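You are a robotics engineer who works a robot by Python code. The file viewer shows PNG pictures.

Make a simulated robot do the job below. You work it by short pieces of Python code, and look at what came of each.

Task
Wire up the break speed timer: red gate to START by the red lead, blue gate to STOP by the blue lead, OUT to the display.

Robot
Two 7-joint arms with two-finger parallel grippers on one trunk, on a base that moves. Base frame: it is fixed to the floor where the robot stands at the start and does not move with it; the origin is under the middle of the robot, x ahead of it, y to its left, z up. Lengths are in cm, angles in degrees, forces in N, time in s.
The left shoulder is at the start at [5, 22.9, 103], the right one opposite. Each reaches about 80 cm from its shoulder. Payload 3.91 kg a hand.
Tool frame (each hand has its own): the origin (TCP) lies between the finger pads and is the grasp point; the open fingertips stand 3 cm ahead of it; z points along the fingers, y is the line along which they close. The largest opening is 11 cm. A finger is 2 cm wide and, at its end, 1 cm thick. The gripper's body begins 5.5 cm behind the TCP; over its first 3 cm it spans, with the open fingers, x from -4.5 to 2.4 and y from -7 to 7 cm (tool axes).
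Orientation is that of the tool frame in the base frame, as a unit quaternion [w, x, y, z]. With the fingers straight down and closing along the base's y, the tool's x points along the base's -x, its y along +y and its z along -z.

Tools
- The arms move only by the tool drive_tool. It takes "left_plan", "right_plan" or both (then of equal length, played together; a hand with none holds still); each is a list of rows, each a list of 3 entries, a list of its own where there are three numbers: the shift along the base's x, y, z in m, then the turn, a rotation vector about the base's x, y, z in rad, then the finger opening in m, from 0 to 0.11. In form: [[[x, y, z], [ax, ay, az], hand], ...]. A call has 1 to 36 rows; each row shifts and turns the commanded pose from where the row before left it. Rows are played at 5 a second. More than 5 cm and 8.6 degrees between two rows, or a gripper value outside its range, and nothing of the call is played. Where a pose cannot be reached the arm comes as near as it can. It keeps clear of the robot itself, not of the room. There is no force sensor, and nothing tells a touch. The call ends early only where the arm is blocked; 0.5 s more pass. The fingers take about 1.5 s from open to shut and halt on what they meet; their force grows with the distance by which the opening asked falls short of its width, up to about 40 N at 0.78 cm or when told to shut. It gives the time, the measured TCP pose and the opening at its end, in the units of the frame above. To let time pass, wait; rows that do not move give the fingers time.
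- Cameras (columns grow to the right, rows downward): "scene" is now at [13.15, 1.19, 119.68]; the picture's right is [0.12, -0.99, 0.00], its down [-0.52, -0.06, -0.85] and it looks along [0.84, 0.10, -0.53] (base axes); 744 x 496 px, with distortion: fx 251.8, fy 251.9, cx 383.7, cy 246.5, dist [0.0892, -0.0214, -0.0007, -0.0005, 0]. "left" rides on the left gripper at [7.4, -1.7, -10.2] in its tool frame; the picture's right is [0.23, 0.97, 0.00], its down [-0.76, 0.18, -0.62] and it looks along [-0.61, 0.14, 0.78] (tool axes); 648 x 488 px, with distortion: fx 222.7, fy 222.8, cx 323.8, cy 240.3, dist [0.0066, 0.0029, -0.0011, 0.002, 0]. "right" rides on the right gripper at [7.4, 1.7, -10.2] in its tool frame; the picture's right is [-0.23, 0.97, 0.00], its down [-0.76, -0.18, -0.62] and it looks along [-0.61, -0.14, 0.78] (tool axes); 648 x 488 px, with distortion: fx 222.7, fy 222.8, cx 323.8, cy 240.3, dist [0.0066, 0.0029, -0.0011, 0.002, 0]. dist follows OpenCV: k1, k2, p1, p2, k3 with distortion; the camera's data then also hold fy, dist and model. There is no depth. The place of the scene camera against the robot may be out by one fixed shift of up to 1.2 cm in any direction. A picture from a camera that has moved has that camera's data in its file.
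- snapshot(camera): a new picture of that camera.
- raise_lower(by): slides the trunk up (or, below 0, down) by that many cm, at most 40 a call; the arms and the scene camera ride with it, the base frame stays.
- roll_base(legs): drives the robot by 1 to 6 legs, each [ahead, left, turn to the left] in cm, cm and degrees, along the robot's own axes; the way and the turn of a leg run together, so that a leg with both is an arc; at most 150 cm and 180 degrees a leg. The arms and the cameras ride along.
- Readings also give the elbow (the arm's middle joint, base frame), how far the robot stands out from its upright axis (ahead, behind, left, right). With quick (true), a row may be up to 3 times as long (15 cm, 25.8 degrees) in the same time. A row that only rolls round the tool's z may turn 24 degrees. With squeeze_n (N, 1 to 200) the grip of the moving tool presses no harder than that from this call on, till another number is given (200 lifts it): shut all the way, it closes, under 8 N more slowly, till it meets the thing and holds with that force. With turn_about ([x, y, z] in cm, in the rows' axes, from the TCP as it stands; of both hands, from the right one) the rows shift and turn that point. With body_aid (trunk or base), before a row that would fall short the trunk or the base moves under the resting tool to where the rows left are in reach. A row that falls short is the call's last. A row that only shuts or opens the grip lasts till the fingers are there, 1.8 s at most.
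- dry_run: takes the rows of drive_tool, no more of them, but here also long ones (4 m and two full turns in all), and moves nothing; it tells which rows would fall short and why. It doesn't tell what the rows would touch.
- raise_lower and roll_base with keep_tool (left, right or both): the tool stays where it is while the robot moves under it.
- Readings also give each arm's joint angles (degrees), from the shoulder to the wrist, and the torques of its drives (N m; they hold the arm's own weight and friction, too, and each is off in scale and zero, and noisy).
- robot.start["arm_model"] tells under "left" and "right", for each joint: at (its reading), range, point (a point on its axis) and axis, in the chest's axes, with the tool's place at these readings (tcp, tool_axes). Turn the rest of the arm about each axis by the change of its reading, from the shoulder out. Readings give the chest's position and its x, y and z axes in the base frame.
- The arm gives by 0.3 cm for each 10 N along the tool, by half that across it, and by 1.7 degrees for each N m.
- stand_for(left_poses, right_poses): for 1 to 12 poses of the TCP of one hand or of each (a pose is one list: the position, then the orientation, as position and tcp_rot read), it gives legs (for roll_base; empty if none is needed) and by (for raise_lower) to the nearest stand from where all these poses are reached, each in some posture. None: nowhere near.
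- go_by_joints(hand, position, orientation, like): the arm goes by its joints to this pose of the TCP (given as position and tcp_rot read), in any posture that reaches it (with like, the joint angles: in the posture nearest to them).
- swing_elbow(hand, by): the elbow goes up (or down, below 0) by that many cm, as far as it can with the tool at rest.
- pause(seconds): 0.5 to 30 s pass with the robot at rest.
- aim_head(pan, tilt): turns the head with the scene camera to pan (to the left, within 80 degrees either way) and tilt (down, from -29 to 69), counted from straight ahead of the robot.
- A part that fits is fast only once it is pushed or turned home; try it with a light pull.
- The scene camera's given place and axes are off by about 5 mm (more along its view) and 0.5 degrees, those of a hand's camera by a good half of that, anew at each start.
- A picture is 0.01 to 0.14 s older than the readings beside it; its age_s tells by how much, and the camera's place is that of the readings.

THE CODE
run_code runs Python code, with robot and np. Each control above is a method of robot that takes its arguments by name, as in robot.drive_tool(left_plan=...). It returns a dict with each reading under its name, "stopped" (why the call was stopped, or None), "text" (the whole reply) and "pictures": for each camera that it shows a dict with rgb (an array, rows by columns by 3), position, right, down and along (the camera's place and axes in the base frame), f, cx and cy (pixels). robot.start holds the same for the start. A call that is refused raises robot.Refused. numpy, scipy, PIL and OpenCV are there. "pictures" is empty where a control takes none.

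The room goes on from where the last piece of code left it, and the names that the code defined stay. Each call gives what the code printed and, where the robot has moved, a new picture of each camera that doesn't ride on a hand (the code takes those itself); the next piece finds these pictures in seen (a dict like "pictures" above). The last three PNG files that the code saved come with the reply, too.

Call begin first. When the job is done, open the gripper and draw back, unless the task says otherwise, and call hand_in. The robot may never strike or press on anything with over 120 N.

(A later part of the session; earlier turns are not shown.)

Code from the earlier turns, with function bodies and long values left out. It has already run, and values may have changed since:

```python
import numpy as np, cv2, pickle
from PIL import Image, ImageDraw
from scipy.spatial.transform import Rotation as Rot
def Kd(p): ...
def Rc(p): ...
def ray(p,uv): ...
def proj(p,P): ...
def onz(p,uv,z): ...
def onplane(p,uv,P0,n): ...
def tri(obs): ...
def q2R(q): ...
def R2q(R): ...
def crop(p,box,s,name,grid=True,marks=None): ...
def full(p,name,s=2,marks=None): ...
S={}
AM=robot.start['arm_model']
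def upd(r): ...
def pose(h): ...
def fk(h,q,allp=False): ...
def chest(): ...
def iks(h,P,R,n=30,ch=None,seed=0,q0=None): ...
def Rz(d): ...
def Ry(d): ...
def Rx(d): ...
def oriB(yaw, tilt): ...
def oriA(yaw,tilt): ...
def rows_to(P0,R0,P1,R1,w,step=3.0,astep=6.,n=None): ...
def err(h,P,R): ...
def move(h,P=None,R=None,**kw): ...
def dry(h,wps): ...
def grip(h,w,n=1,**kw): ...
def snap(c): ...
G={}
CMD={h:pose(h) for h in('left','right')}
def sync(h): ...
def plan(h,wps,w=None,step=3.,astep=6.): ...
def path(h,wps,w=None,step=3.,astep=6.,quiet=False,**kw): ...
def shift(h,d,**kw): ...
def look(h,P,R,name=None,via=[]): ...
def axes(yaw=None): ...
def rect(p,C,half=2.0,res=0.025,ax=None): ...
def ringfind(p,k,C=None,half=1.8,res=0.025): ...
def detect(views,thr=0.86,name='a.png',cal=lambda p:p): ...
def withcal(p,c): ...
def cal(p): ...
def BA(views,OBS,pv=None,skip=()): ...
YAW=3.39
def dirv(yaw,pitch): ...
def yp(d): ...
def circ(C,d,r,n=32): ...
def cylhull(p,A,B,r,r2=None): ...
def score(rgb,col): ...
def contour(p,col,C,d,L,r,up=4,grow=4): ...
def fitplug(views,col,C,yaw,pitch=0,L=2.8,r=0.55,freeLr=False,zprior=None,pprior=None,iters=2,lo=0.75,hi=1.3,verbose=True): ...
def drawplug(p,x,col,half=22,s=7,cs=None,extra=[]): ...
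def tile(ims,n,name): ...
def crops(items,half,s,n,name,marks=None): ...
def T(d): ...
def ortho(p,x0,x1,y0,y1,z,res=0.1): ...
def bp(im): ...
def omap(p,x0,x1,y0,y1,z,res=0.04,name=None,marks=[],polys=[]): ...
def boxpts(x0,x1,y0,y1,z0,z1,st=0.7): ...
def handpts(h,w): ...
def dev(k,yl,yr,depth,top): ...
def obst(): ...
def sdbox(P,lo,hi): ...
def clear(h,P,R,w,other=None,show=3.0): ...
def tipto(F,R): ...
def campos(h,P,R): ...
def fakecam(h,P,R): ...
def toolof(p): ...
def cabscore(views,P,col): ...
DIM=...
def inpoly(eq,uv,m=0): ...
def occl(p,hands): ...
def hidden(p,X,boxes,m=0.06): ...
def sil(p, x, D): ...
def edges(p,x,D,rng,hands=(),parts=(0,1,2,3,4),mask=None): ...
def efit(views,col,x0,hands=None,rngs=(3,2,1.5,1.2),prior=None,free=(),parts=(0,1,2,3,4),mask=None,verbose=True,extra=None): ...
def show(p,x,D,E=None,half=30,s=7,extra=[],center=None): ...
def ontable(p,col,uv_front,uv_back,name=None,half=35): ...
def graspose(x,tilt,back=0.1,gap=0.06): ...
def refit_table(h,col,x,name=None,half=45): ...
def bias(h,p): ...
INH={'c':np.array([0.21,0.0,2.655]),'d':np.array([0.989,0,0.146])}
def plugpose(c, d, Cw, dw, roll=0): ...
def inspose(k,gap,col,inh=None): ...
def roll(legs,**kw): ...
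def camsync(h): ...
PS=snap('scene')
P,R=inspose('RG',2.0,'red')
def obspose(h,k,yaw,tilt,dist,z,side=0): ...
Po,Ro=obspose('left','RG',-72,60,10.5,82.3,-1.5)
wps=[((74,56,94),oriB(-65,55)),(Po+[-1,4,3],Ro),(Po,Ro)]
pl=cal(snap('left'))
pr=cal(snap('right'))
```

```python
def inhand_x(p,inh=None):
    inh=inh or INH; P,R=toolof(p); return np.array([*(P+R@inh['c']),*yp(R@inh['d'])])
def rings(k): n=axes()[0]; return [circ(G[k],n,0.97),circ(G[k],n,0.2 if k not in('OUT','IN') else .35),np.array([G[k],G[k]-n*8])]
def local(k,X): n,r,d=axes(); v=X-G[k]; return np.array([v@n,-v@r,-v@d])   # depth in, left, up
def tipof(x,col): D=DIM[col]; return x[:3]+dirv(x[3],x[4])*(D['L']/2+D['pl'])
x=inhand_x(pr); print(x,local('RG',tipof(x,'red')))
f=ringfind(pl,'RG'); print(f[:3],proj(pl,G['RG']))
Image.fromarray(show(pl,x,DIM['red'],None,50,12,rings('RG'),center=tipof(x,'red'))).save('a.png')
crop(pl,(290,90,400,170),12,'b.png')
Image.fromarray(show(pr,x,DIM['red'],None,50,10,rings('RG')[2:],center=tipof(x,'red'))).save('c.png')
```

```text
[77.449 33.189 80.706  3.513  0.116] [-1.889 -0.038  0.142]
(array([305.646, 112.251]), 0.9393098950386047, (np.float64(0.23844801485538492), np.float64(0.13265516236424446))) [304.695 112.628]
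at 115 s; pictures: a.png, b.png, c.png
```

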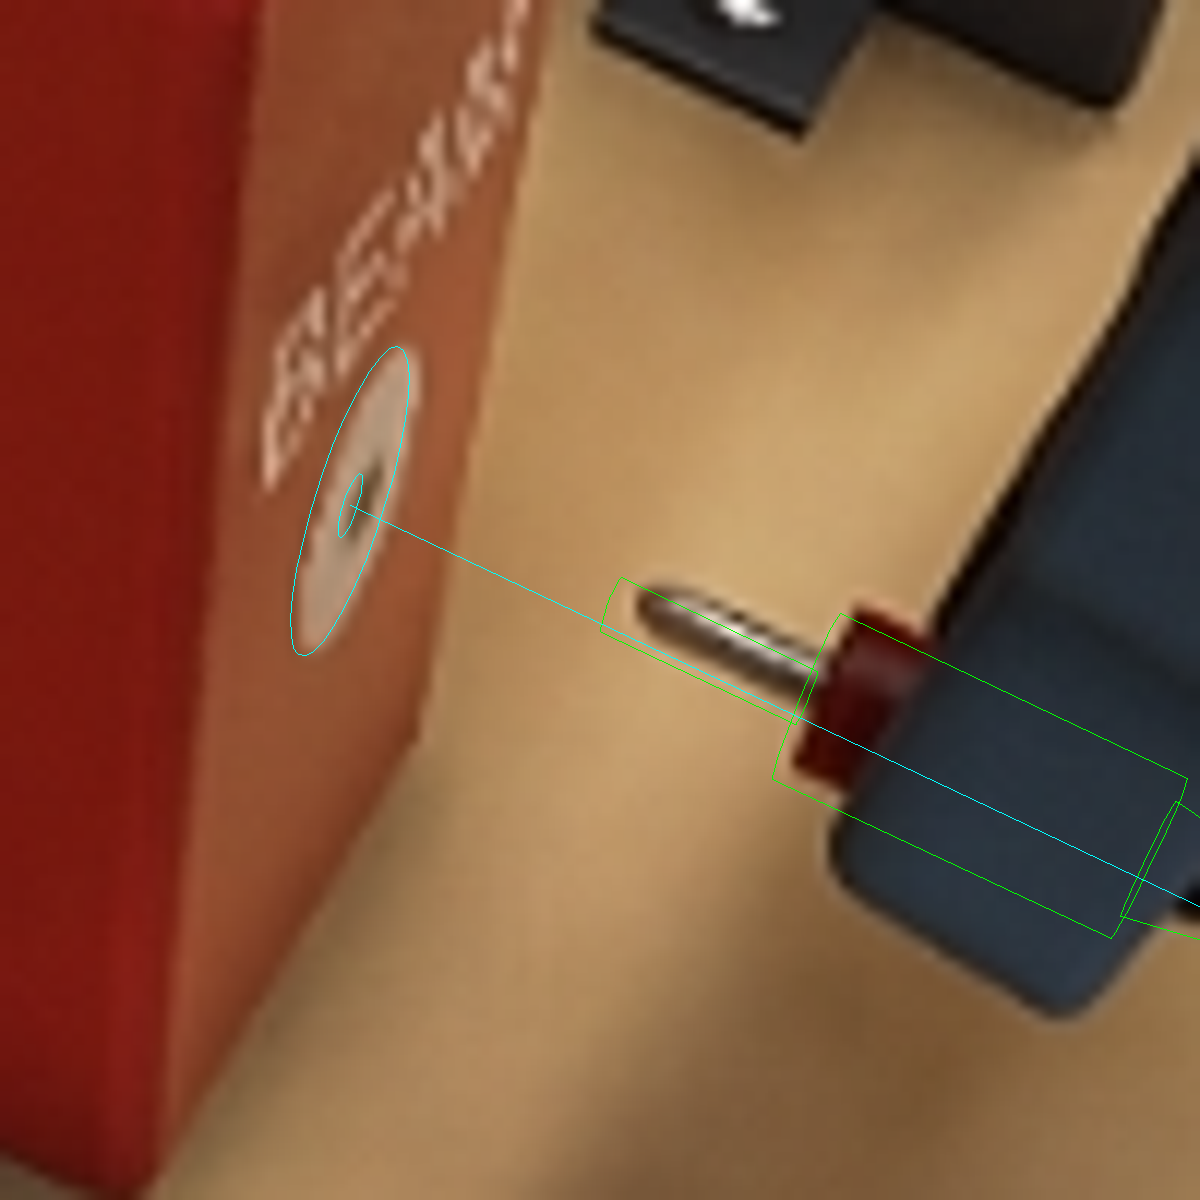

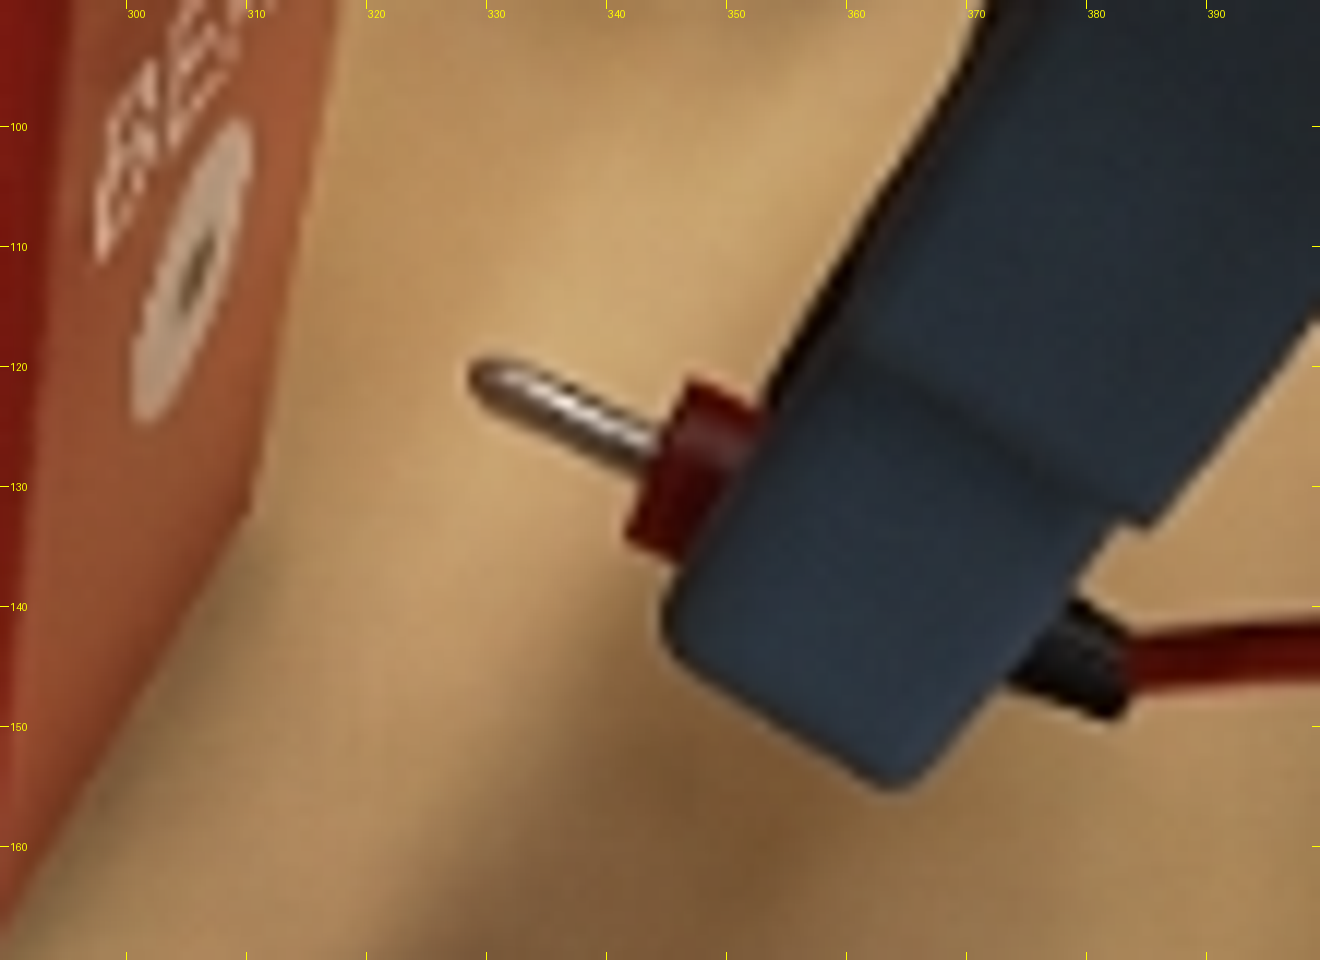

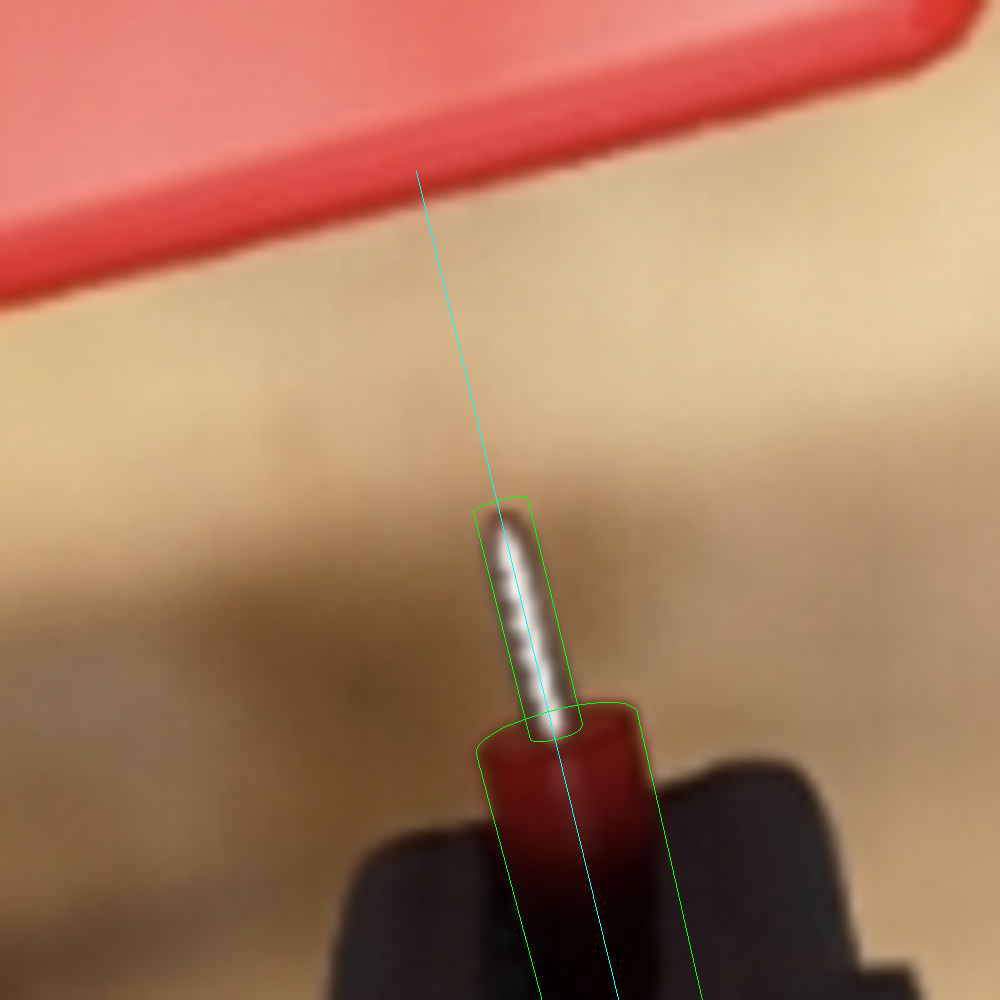

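```python
def ringcorr(p,k,uv=None):
    # shift the observer camera so that the ring projects where it is seen
    if uv is None:
        f=ringfind(p,k); uv=f[0]; print('ring',uv,'score',round(f[1],2),'pred',proj(p,G[k]))
    o,v=ray(p,uv); X=o+v*((G[k]-o)@v); q=dict(p); q['position']=p['position']+(G[k]-X); return q
def nudge(h,din,left,up,step=0.5,**kw):
    n,r,d=axes(); return shift(h,n*din-r*left-d*up,step=step,**kw)
def tipfrom(po,uv,k,left):
    n,r,d=axes(); return local(k,onplane(po,uv,G[k]-r*left,r))
DIM['red']['pl']=1.4
po=ringcorr(pl,'RG'); print(tipfrom(po,(328.6,120.3),'RG',-0.04),tipfrom(po,(344.3,127.5),'RG',-0.04),tipfrom(po,(382.8,146.3),'RG',-0.04))
nudge('right',1.35,0.04,-0.2)
upd(robot.pause(seconds=0.5))
def check(h,k,col,po=None,half=40):
    o='left' if h=='right' else 'right'
    pr=cal(snap(h)); p2=cal(snap(o)); x=inhand_x(pr)
    if po is None: po=ringcorr(p2,k)
    else: po=dict(po); po['rgb']=p2['rgb']; po.pop('lab',None)
    print('model tip (in,left,up)',local(k,tipof(x,col)),'yaw,pitch',x[3]-YAW,x[4],'| by readings',local(k,pose(h)[0]+pose(h)[1]@(INH['c']+INH['d']*(DIM[col]['L']/2+DIM[col]['pl']))))
    uv=proj(po,G[k]-axes()[0]*1.3); u,v=int(uv[0]),int(uv[1])
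    A=show(po,x,DIM[col],None,half,11,rings(k),center=G[k]-axes()[0]*1.3); B=np.array(crop(po,(u-half,v-half,u+half,v+half),11,None))
    tile([A,B],2,'a.png')
    Image.fromarray(show(pr,x,DIM[col],None,45,7,rings(k)[2:],center=tipof(x,col))).save('b.png')
    return pr,po
pr,po=check('right','RG','red')
```

```text
ring [305.646 112.251] score 0.94 pred [304.695 112.628]
[-1.977 -0.04   0.211] [-3.364 -0.04   0.232] [-6.839 -0.04   0.181]
right at [78.23, 33.35, 83.15] err [0.143 0.039 0.185] [-0.1 -0.1  0.2] w 0.99 q [106.9, 10.4, -123.2, 68.4, -68.5, 64.0, 46.8]
ring [305.881 112.11 ] score 0.93 pred [304.888 112.862]
model tip (in,left,up) [-0.654  0.117 -0.124] yaw,pitch 0.11508358397280682 0.09200771005152118 | by readings [-0.581  0.085 -0.01 ]
at 117 s; pictures: scene, a.png, b.png
```

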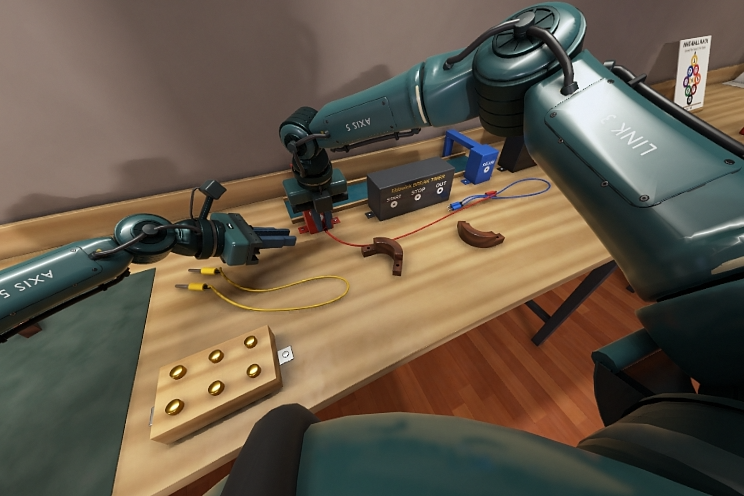

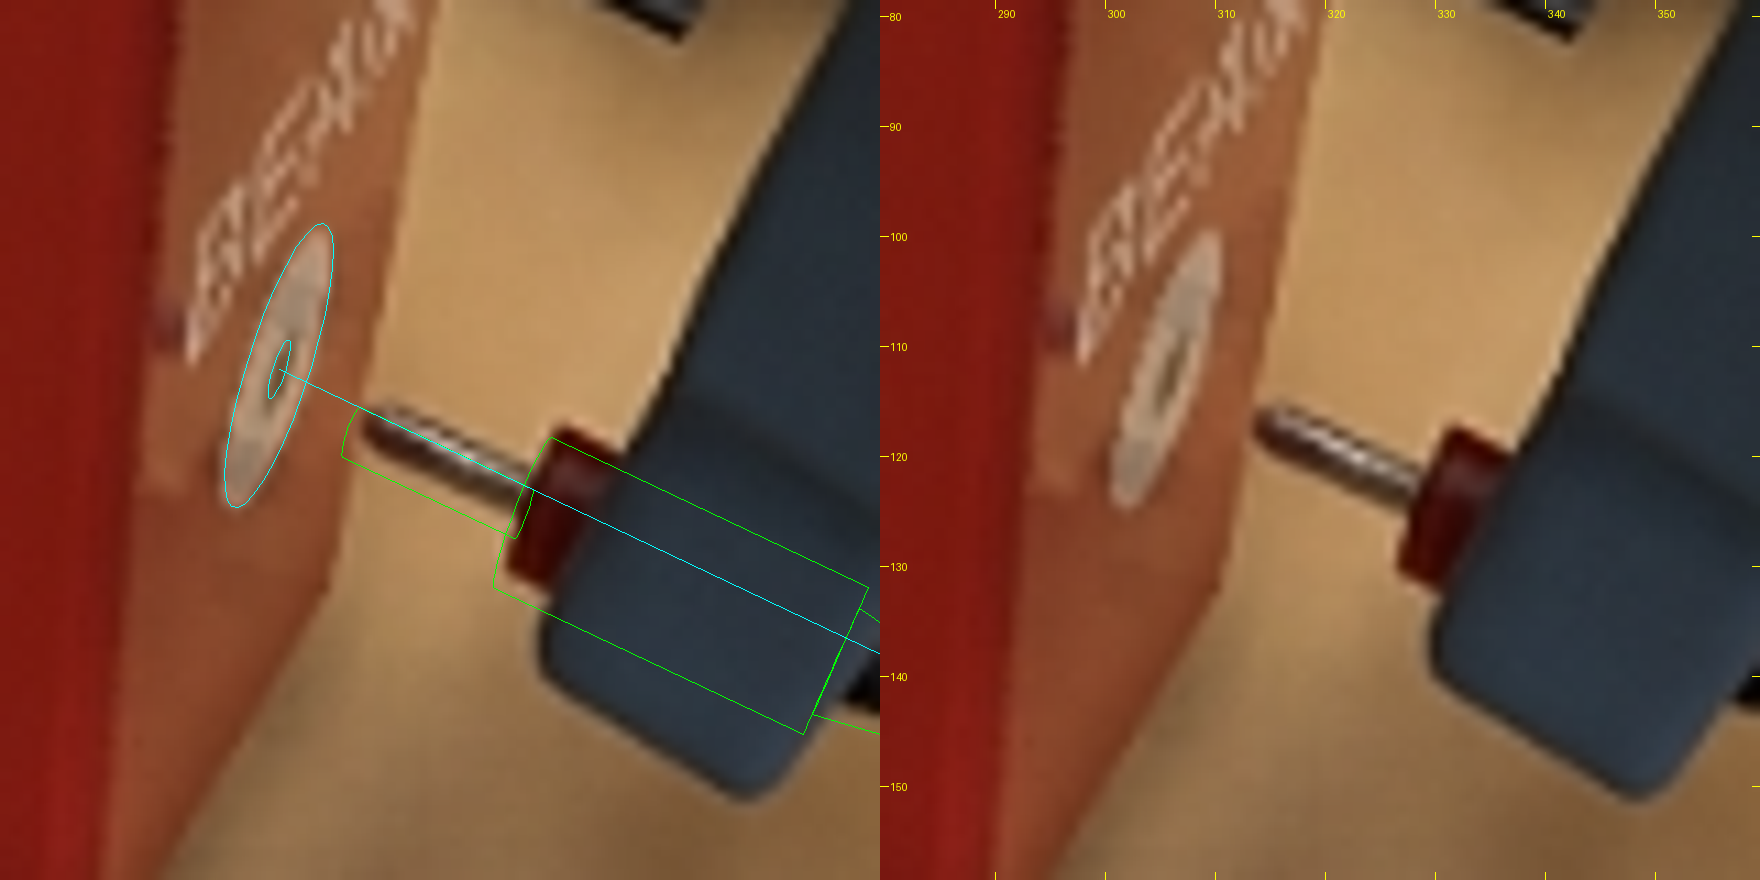

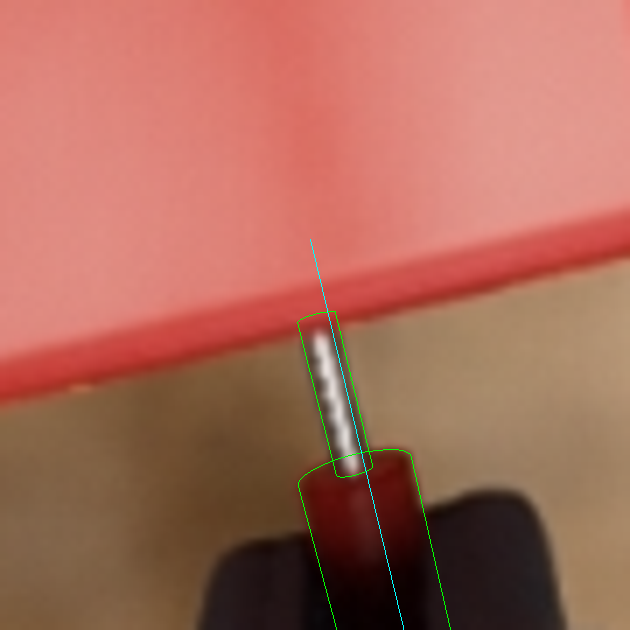

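```python
PO=po
nudge('right',0.35,-0.07,0.03,step=0.2)
t0=np.array(S['right_joint torques'])
pr,po=check('right','RG','red',PO)
import shutil; shutil.copy('a.png','c.png')
nudge('right',0.85,0,0,step=0.15)
print(t0,np.array(S['right_joint torques']))
pr,po=check('right','RG','red',PO)
```

```text
right at [78.6, 33.18, 83.16] err [ 0.16  -0.082  0.165] [-0.1 -0.1  0.2] w 0.99 q [106.6, 10.2, -123.0, 67.3, -68.4, 64.4, 46.0]
model tip (in,left,up) [-0.369 -0.08  -0.005] yaw,pitch 0.2269170774946283 0.13388489446240298 | by readings [-0.192 -0.118 -0.   ]
right at [79.26, 33.24, 83.1] err [-0.029 -0.072  0.105] [0.2 0.1 0.3] w 0.99 q [105.6, 9.2, -122.5, 64.2, -67.8, 65.2, 44.1]
[17.32  0.31  4.58 -2.89 -0.12 -0.09 -0.02] [17.7   1.07  4.07 -4.63 -0.67 -0.27  0.  ]
model tip (in,left,up) [0.466 0.103 0.018] yaw,pitch 0.393831762200767 -0.12416272949692642 | by readings [ 0.46  -0.074 -0.073]
at 119 s; pictures: scene, c.png, a.png, b.png
```

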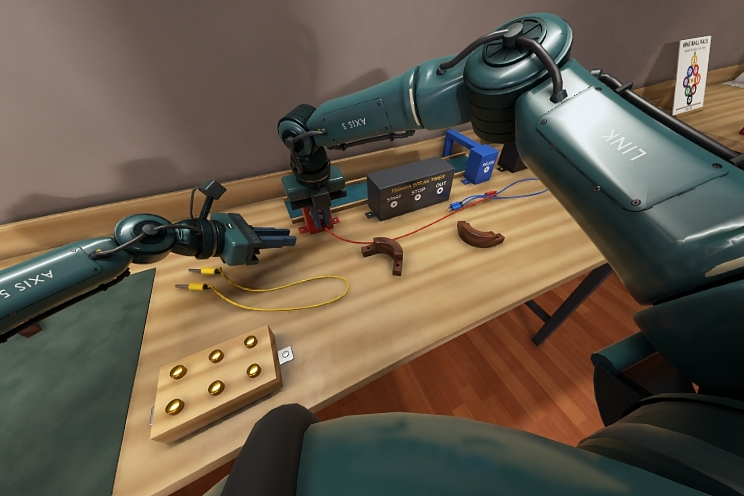

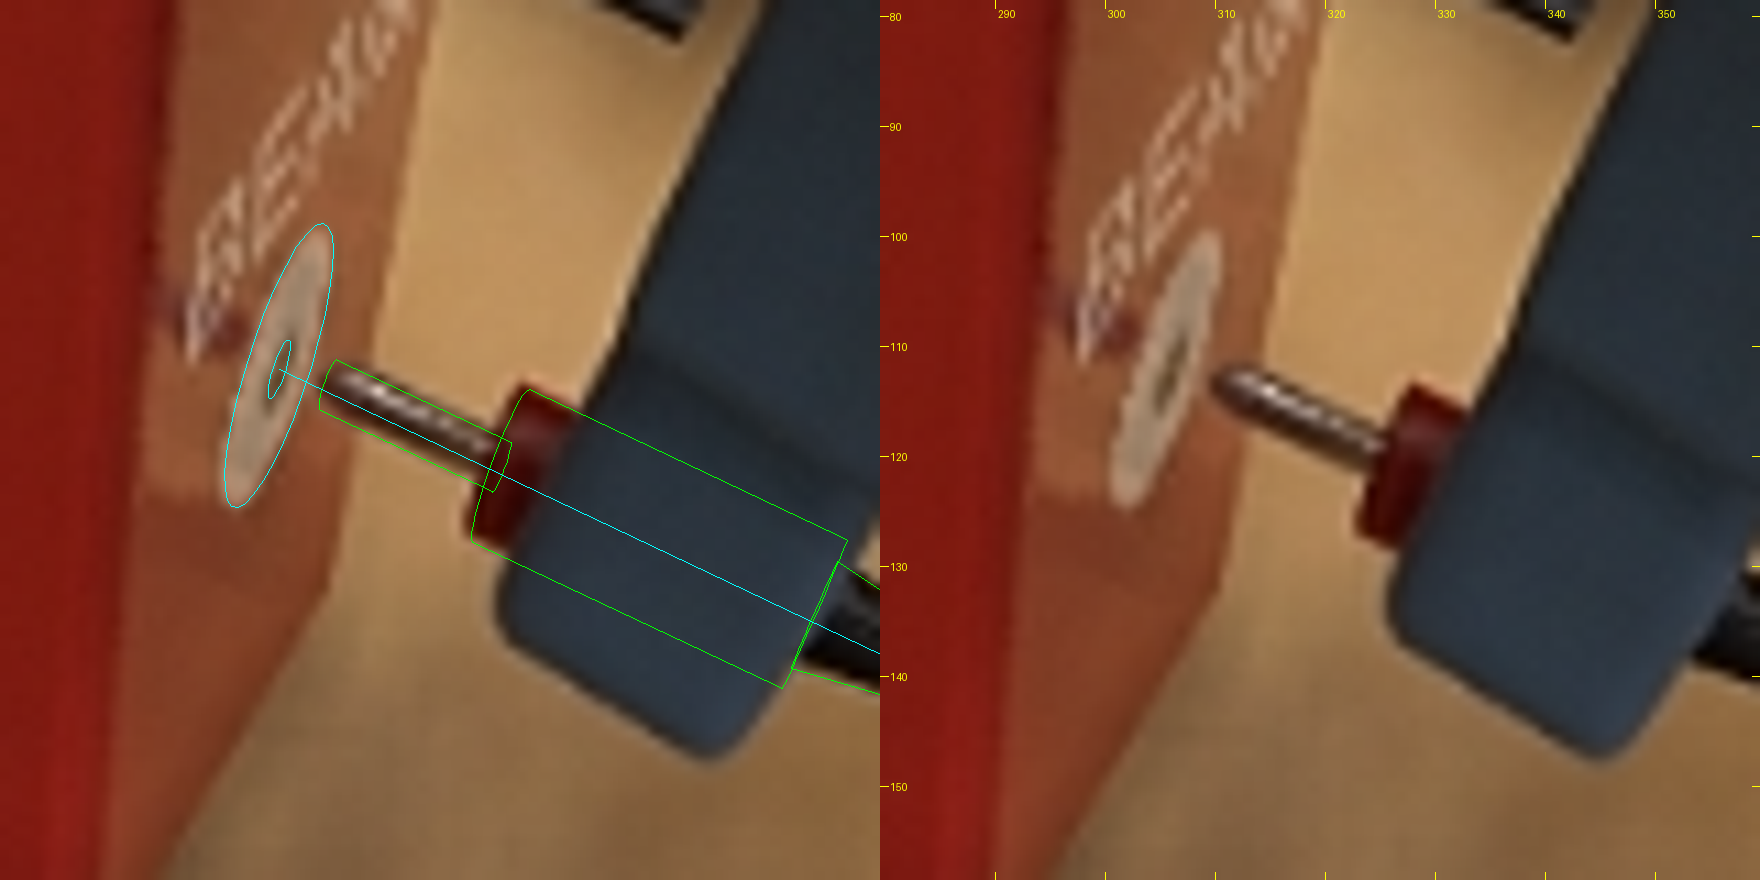

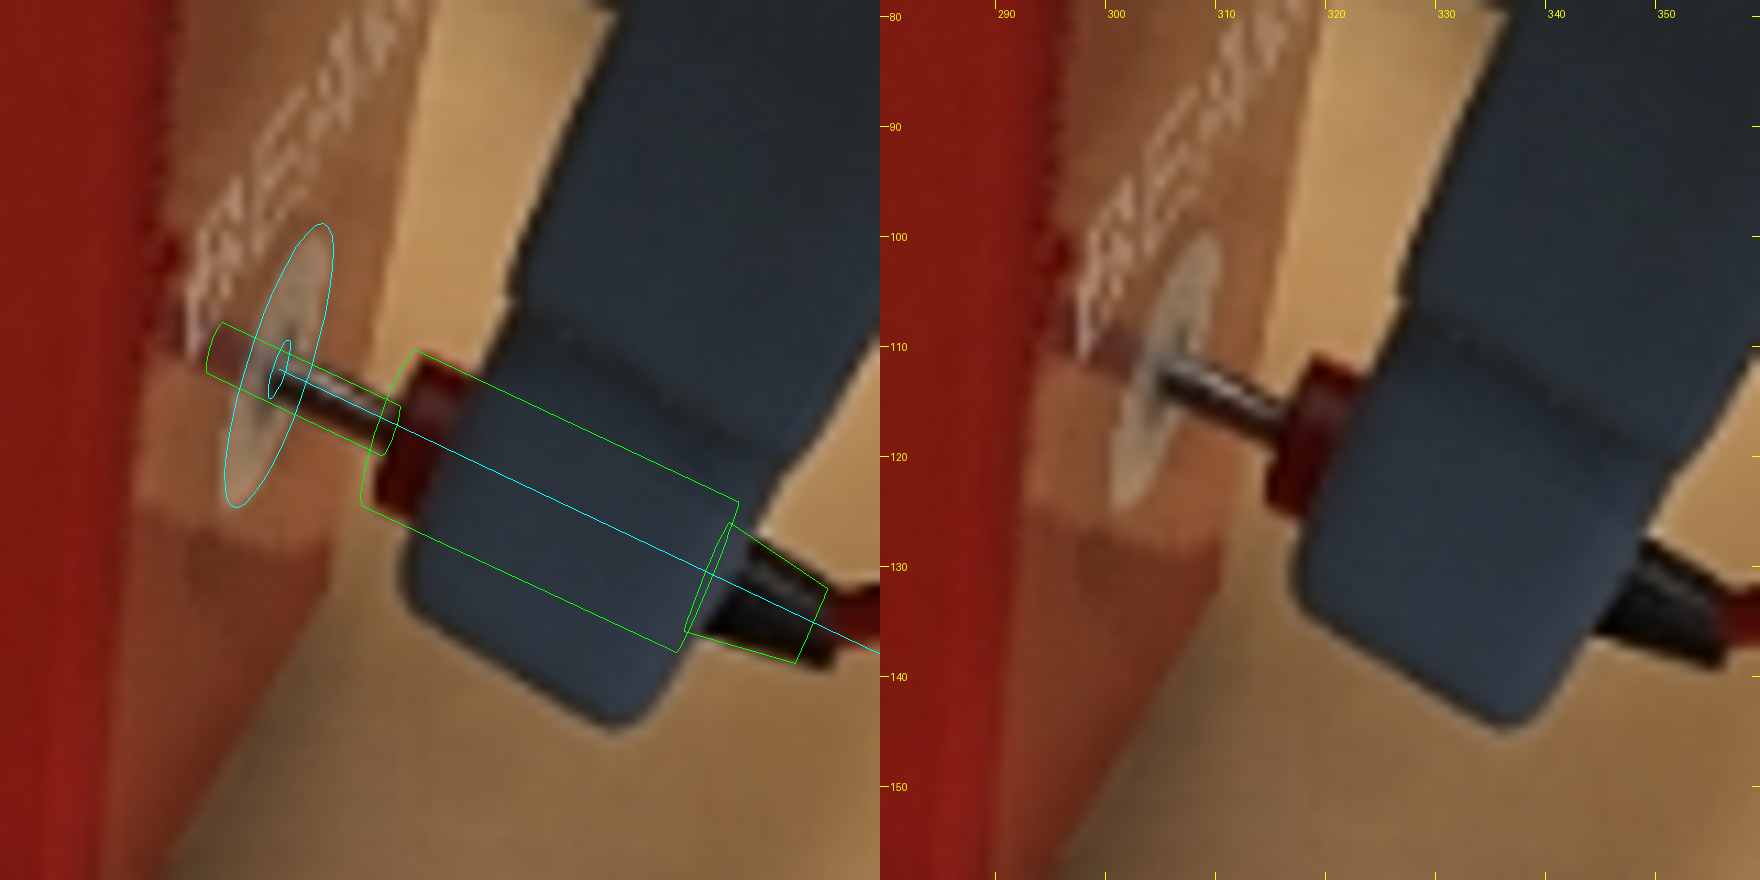

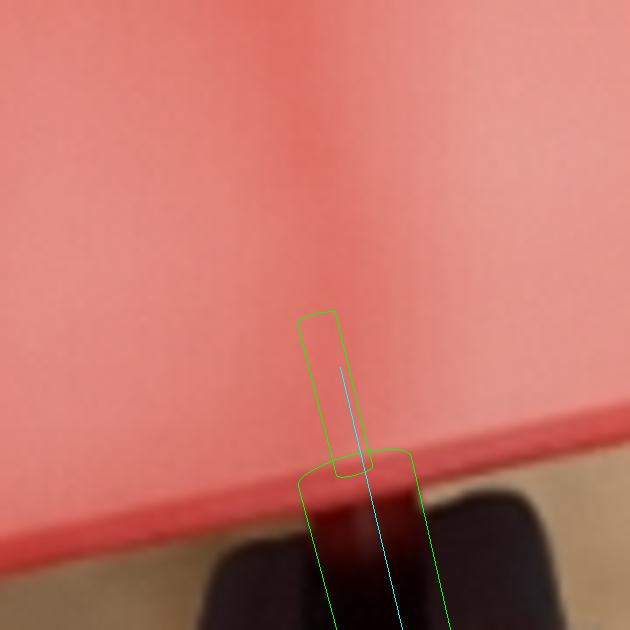

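```python
def jac(h,pt):
    m=AM[h]; q=S[h+'_joint angles']; R=np.eye(3); t=np.zeros(3); c,C=chest(); J=[]
    for i in range(7):
        a=np.array(m['axis'][i]); a=a/np.linalg.norm(a); p=np.array(m['point'][i])
        aw=C@R@a; pw=C@(R@p+t)+c; J.append(np.cross(aw,(pt-pw)/100))
        Ri=Rot.from_rotvec(a*np.radians(q[i]-m['at'][i])).as_matrix(); t=R@(p-Ri@p)+t; R=R@Ri
    return np.array(J)
def force(h,t0):
    P,R=pose(h); J=jac(h,P+R@INH['c']); dt=np.array(S[h+'_joint torques'])-t0
    w=1/np.array([.8,.6,.5,.4,.08,.08,.05]); F=np.linalg.lstsq(J*w[:,None],dt*w,rcond=None)[0]
    n,r,d=axes(); return np.array([F@n,-F@r,-F@d]).round(1)
def depth(h,k,col):
    D=DIM[col]; p=cal(snap(h)); a=local(k,tipof(inhand_x(p),col)); b=local(k,pose(h)[0]+pose(h)[1]@(INH['c']+INH['d']*(D['L']/2+D['pl'])))
    c=local(k,CMD[h][0]+CMD[h][1]@(INH['c']+INH['d']*(D['L']/2+D['pl'])))
    return (0.65*a+0.35*b).round(2),c.round(2)
print(force('right',t0))
for i in range(4):
    nudge('right',0.3,0,0,step=0.15,quiet=True)
    F=force('right',t0); print(depth('right','RG','red'),F)
    if F[0]>22: break
pr,po=check('right','RG','red',PO)
```

```text
[ 2.7 -1.5  0.3]
(array([0.74, 0.12, 0.04]), array([ 0.8 , -0.03, -0.17])) [ 2.9 -1.5 -0. ]
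(array([ 0.84,  0.06, -0.02]), array([ 1.1 , -0.03, -0.17])) [ 5.9 -2.2  0.5]
(array([ 1.03,  0.08, -0.02]), array([ 1.4 , -0.03, -0.17])) [ 9.6 -0.9 -0.1]
(array([ 1.32,  0.1 , -0.01]), array([ 1.7 , -0.03, -0.17])) [ 8.8 -1.2 -0.6]
model tip (in,left,up) [ 1.3    0.142 -0.039] yaw,pitch 0.30632224846088185 -0.6703995450348417 | by readings [1.362 0.021 0.048]
at 122 s; pictures: scene, a.png, b.png
```

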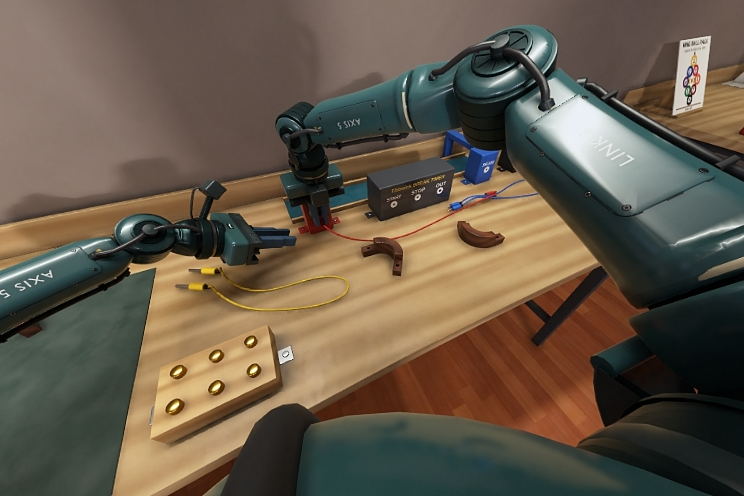

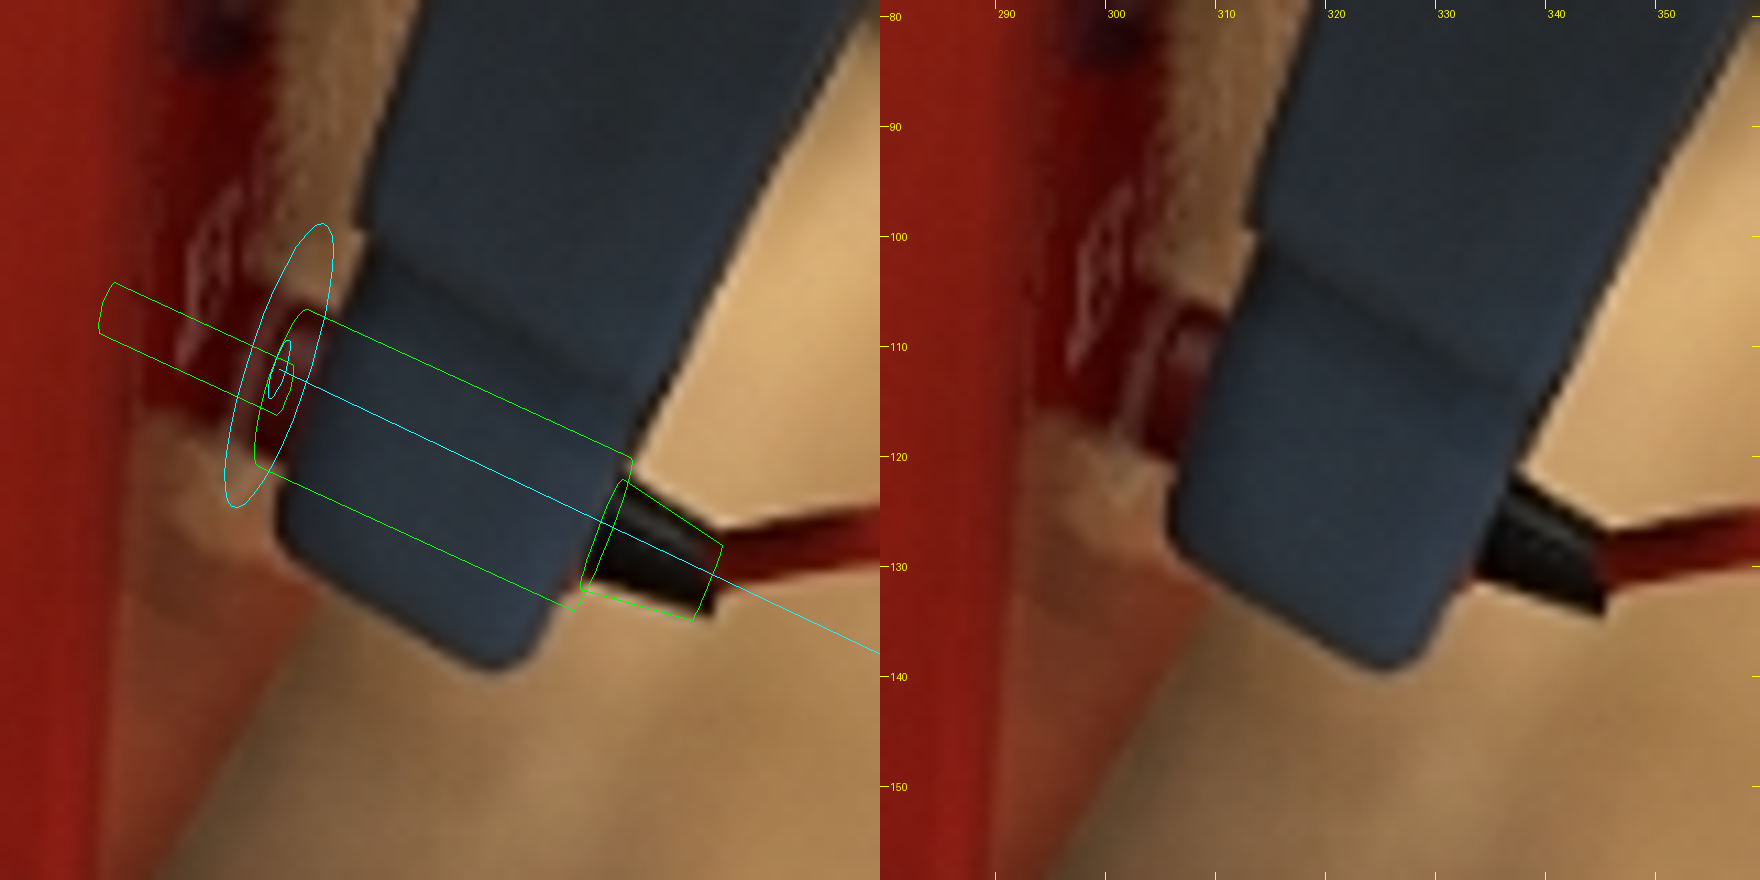

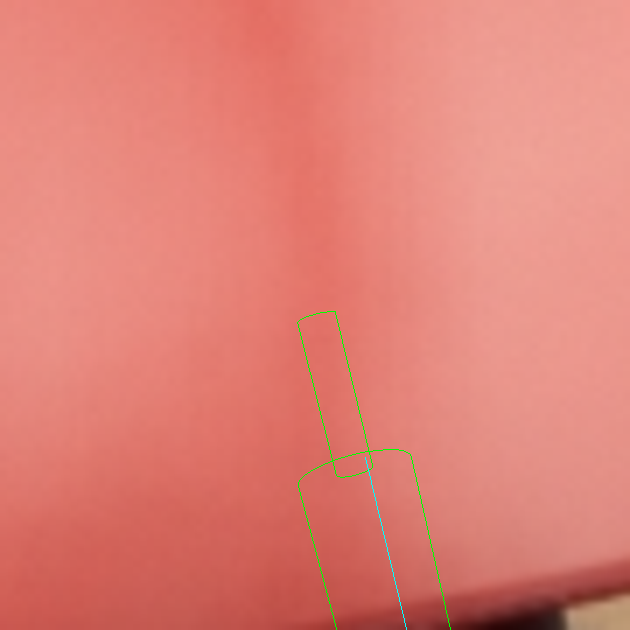

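```python
for i in range(3):
    nudge('right',0.22,0,0,step=0.11,quiet=True)
    F=force('right',t0); print(depth('right','RG','red'),F)
    if F[0]>16: break
pr,po=check('right','RG','red',PO); shutil.copy('a.png','c.png')
for i in range(8):
    nudge('right',-0.25 if F[0]>7 else -0.12,0,0,step=0.13,quiet=True)
    F=force('right',t0); print(depth('right','RG','red'),F)
    if F[0]<-2: break
pr,po=check('right','RG','red',PO)
```

```text
(array([1.46, 0.06, 0.02]), array([ 1.92, -0.03, -0.17])) [11.3  0.1 -2.3]
(array([ 1.46,  0.07, -0.01]), array([ 2.14, -0.03, -0.17])) [19.   0.6 -2.2]
model tip (in,left,up) [ 1.435  0.064 -0.025] yaw,pitch 0.33835959980610975 -1.051876926745453 | by readings [1.515 0.081 0.012]
(array([1.46, 0.16, 0.01]), array([ 1.89, -0.03, -0.17])) [14.  0. -3.]
(array([ 1.46,  0.11, -0.05]), array([ 1.64, -0.03, -0.17])) [ 7.  -0.5 -0.1]
(array([1.43, 0.14, 0.01]), array([ 1.52, -0.03, -0.17])) [ 4.  -0.6 -0.1]
(array([ 1.44,  0.03, -0.08]), array([ 1.4 , -0.03, -0.17])) [ 1.1 -2.1  0.2]
(array([ 1.36,  0.07, -0.01]), array([ 1.28, -0.03, -0.17])) [-1.  -2.2  0.7]
(array([1.42, 0.09, 0.05]), array([ 1.16, -0.03, -0.17])) [-3.4 -3.3  0.5]
model tip (in,left,up) [1.38  0.105 0.075] yaw,pitch 0.3610221440795276 0.21707931550483192 | by readings [1.501 0.065 0.014]
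at 125 s; pictures: scene, c.png, a.png, b.png
```

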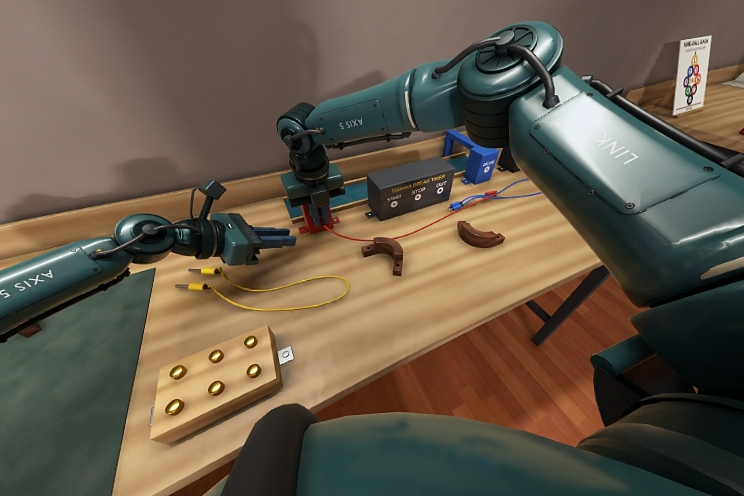

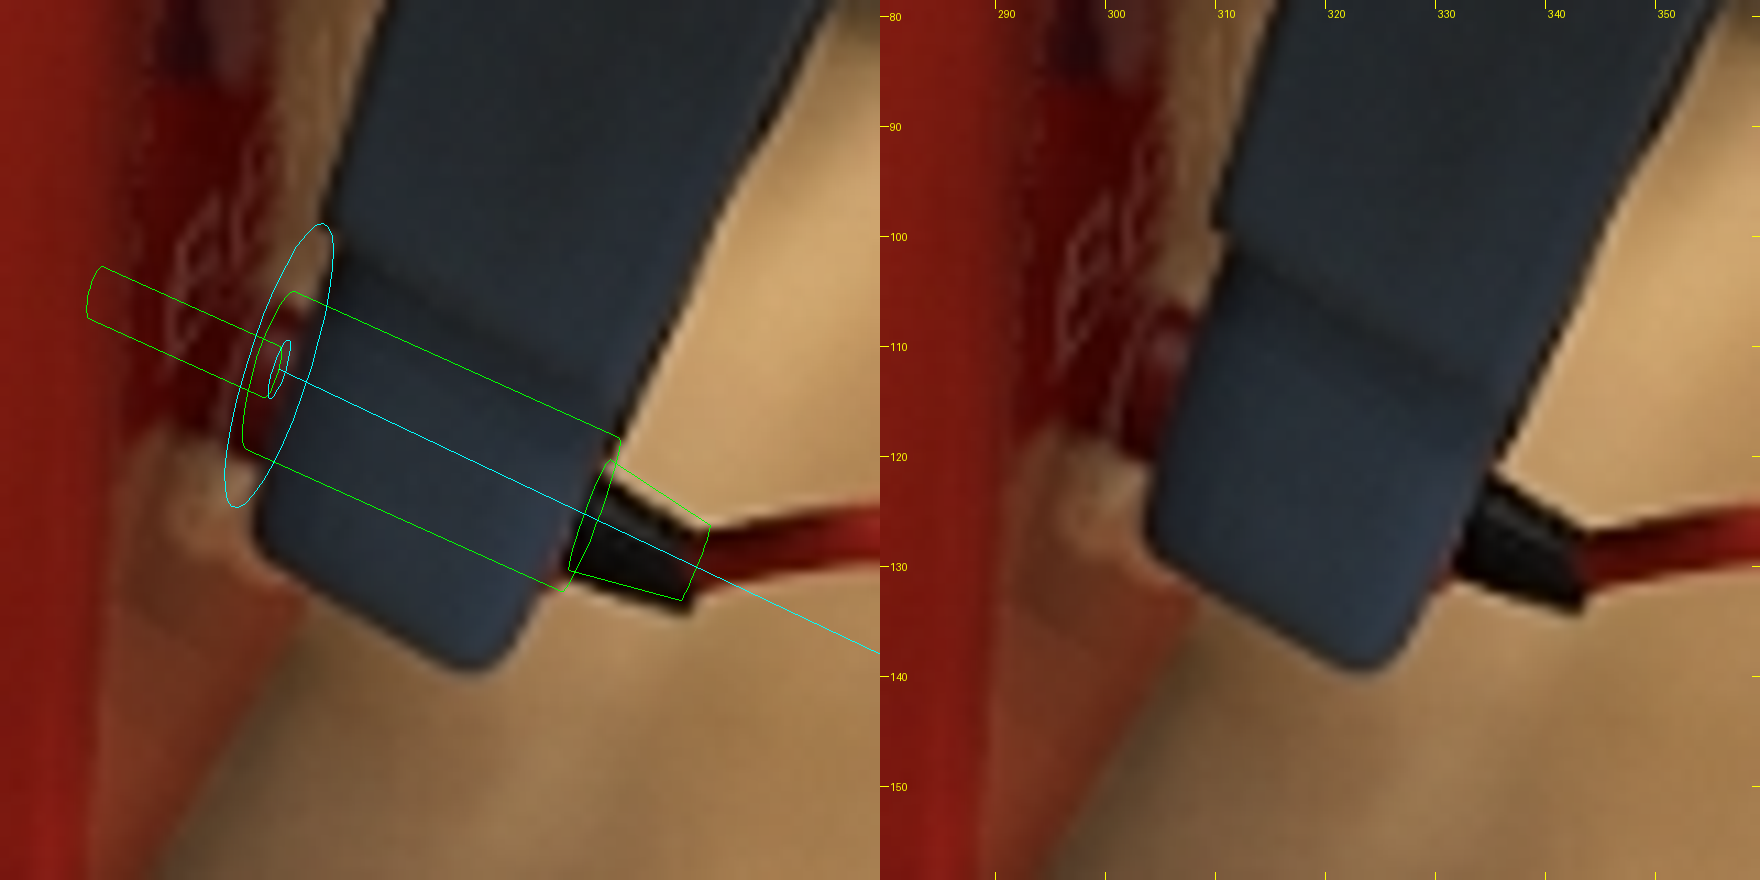

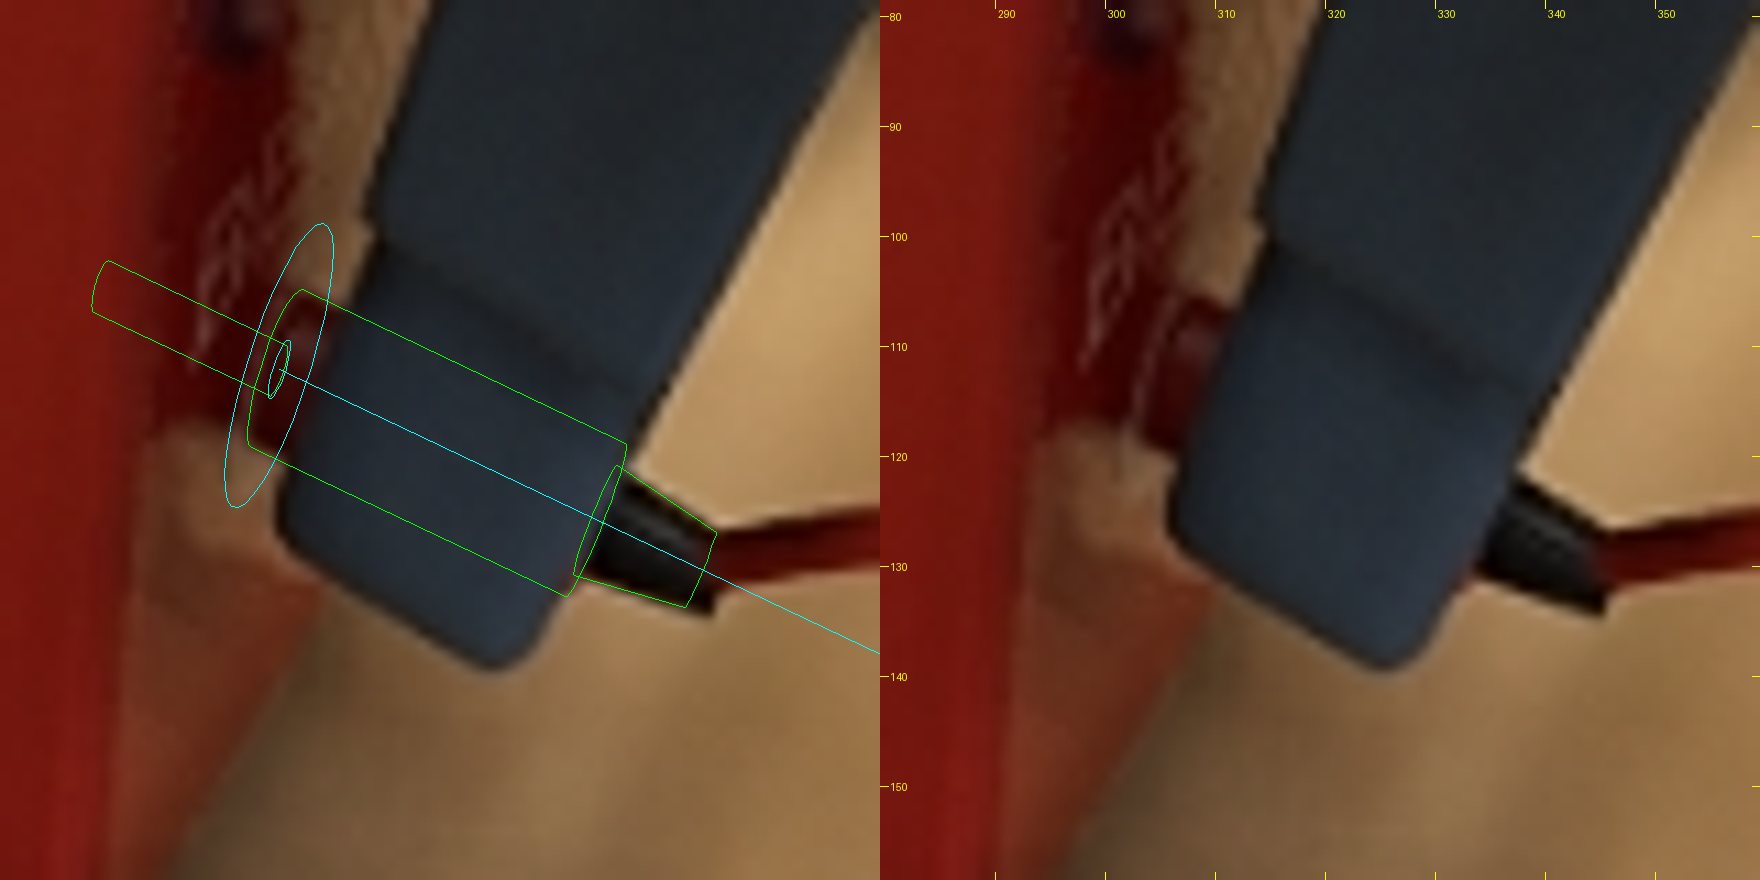

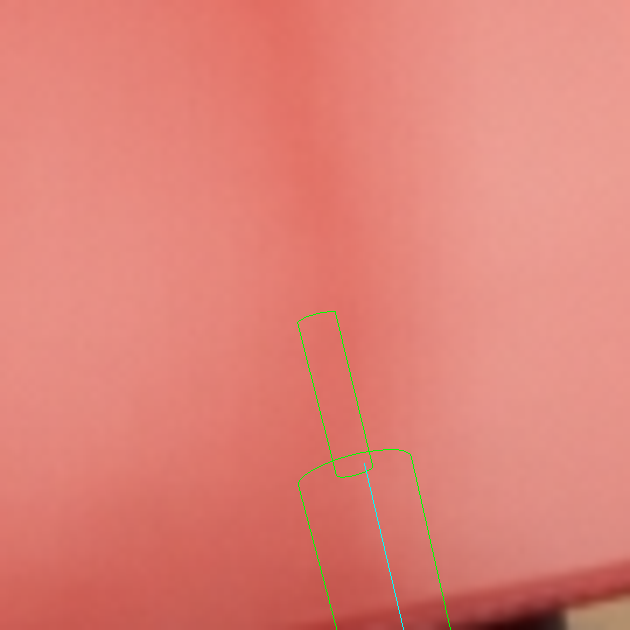

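```python
nudge('right',0.6,0,0,step=0.15,quiet=True); print(depth('right','RG','red'),force('right',t0))
nudge('right',-0.33,0.05,0,step=0.15,quiet=True); print(depth('right','RG','red'),force('right',t0))
grip('right',2.6)
nudge('right',-0.4,0,2.5,step=0.8)
nudge('right',-3,0,7,step=2)
p=cal(snap('left')); f=ringfind(p,'RG'); 
xs=np.array([*(G['RG']-axes()[0]*DIM['red']['L']/2),YAW,0])
A=show(p,xs,DIM['red'],None,40,11,rings('RG'),center=G['RG']-axes()[0]*1.3)
uv=proj(p,G['RG']-axes()[0]*1.3); u,v=int(round(uv[0])),int(round(uv[1]))
tile([A,np.array(crop(p,(u-40,v-40,u+40,v+40),11,None))],2,'a.png'); full(p,'b.png')
```

```text
(array([ 1.52,  0.02, -0.  ]), array([ 1.76, -0.03, -0.17])) [ 8.5 -1.5  0.3]
(array([ 1.42,  0.06, -0.07]), array([ 1.43,  0.02, -0.17])) [ 2.9 -1.   0.2]
right width 2.58
right at [79.88, 33.2, 85.63] err [ 0.065 -0.193  0.135] [0.1 0.1 0.3] w 2.58 q [106.9, 8.9, -120.9, 61.8, -66.8, 68.5, 42.3]
right at [77.05, 33.18, 92.59] err [ 0.23  -0.036  0.095] [0.1 0.  0.3] w 2.58 q [115.6, 12.8, -118.1, 70.4, -64.8, 73.7, 46.0]
at 131 s; pictures: scene, a.png, b.png
```

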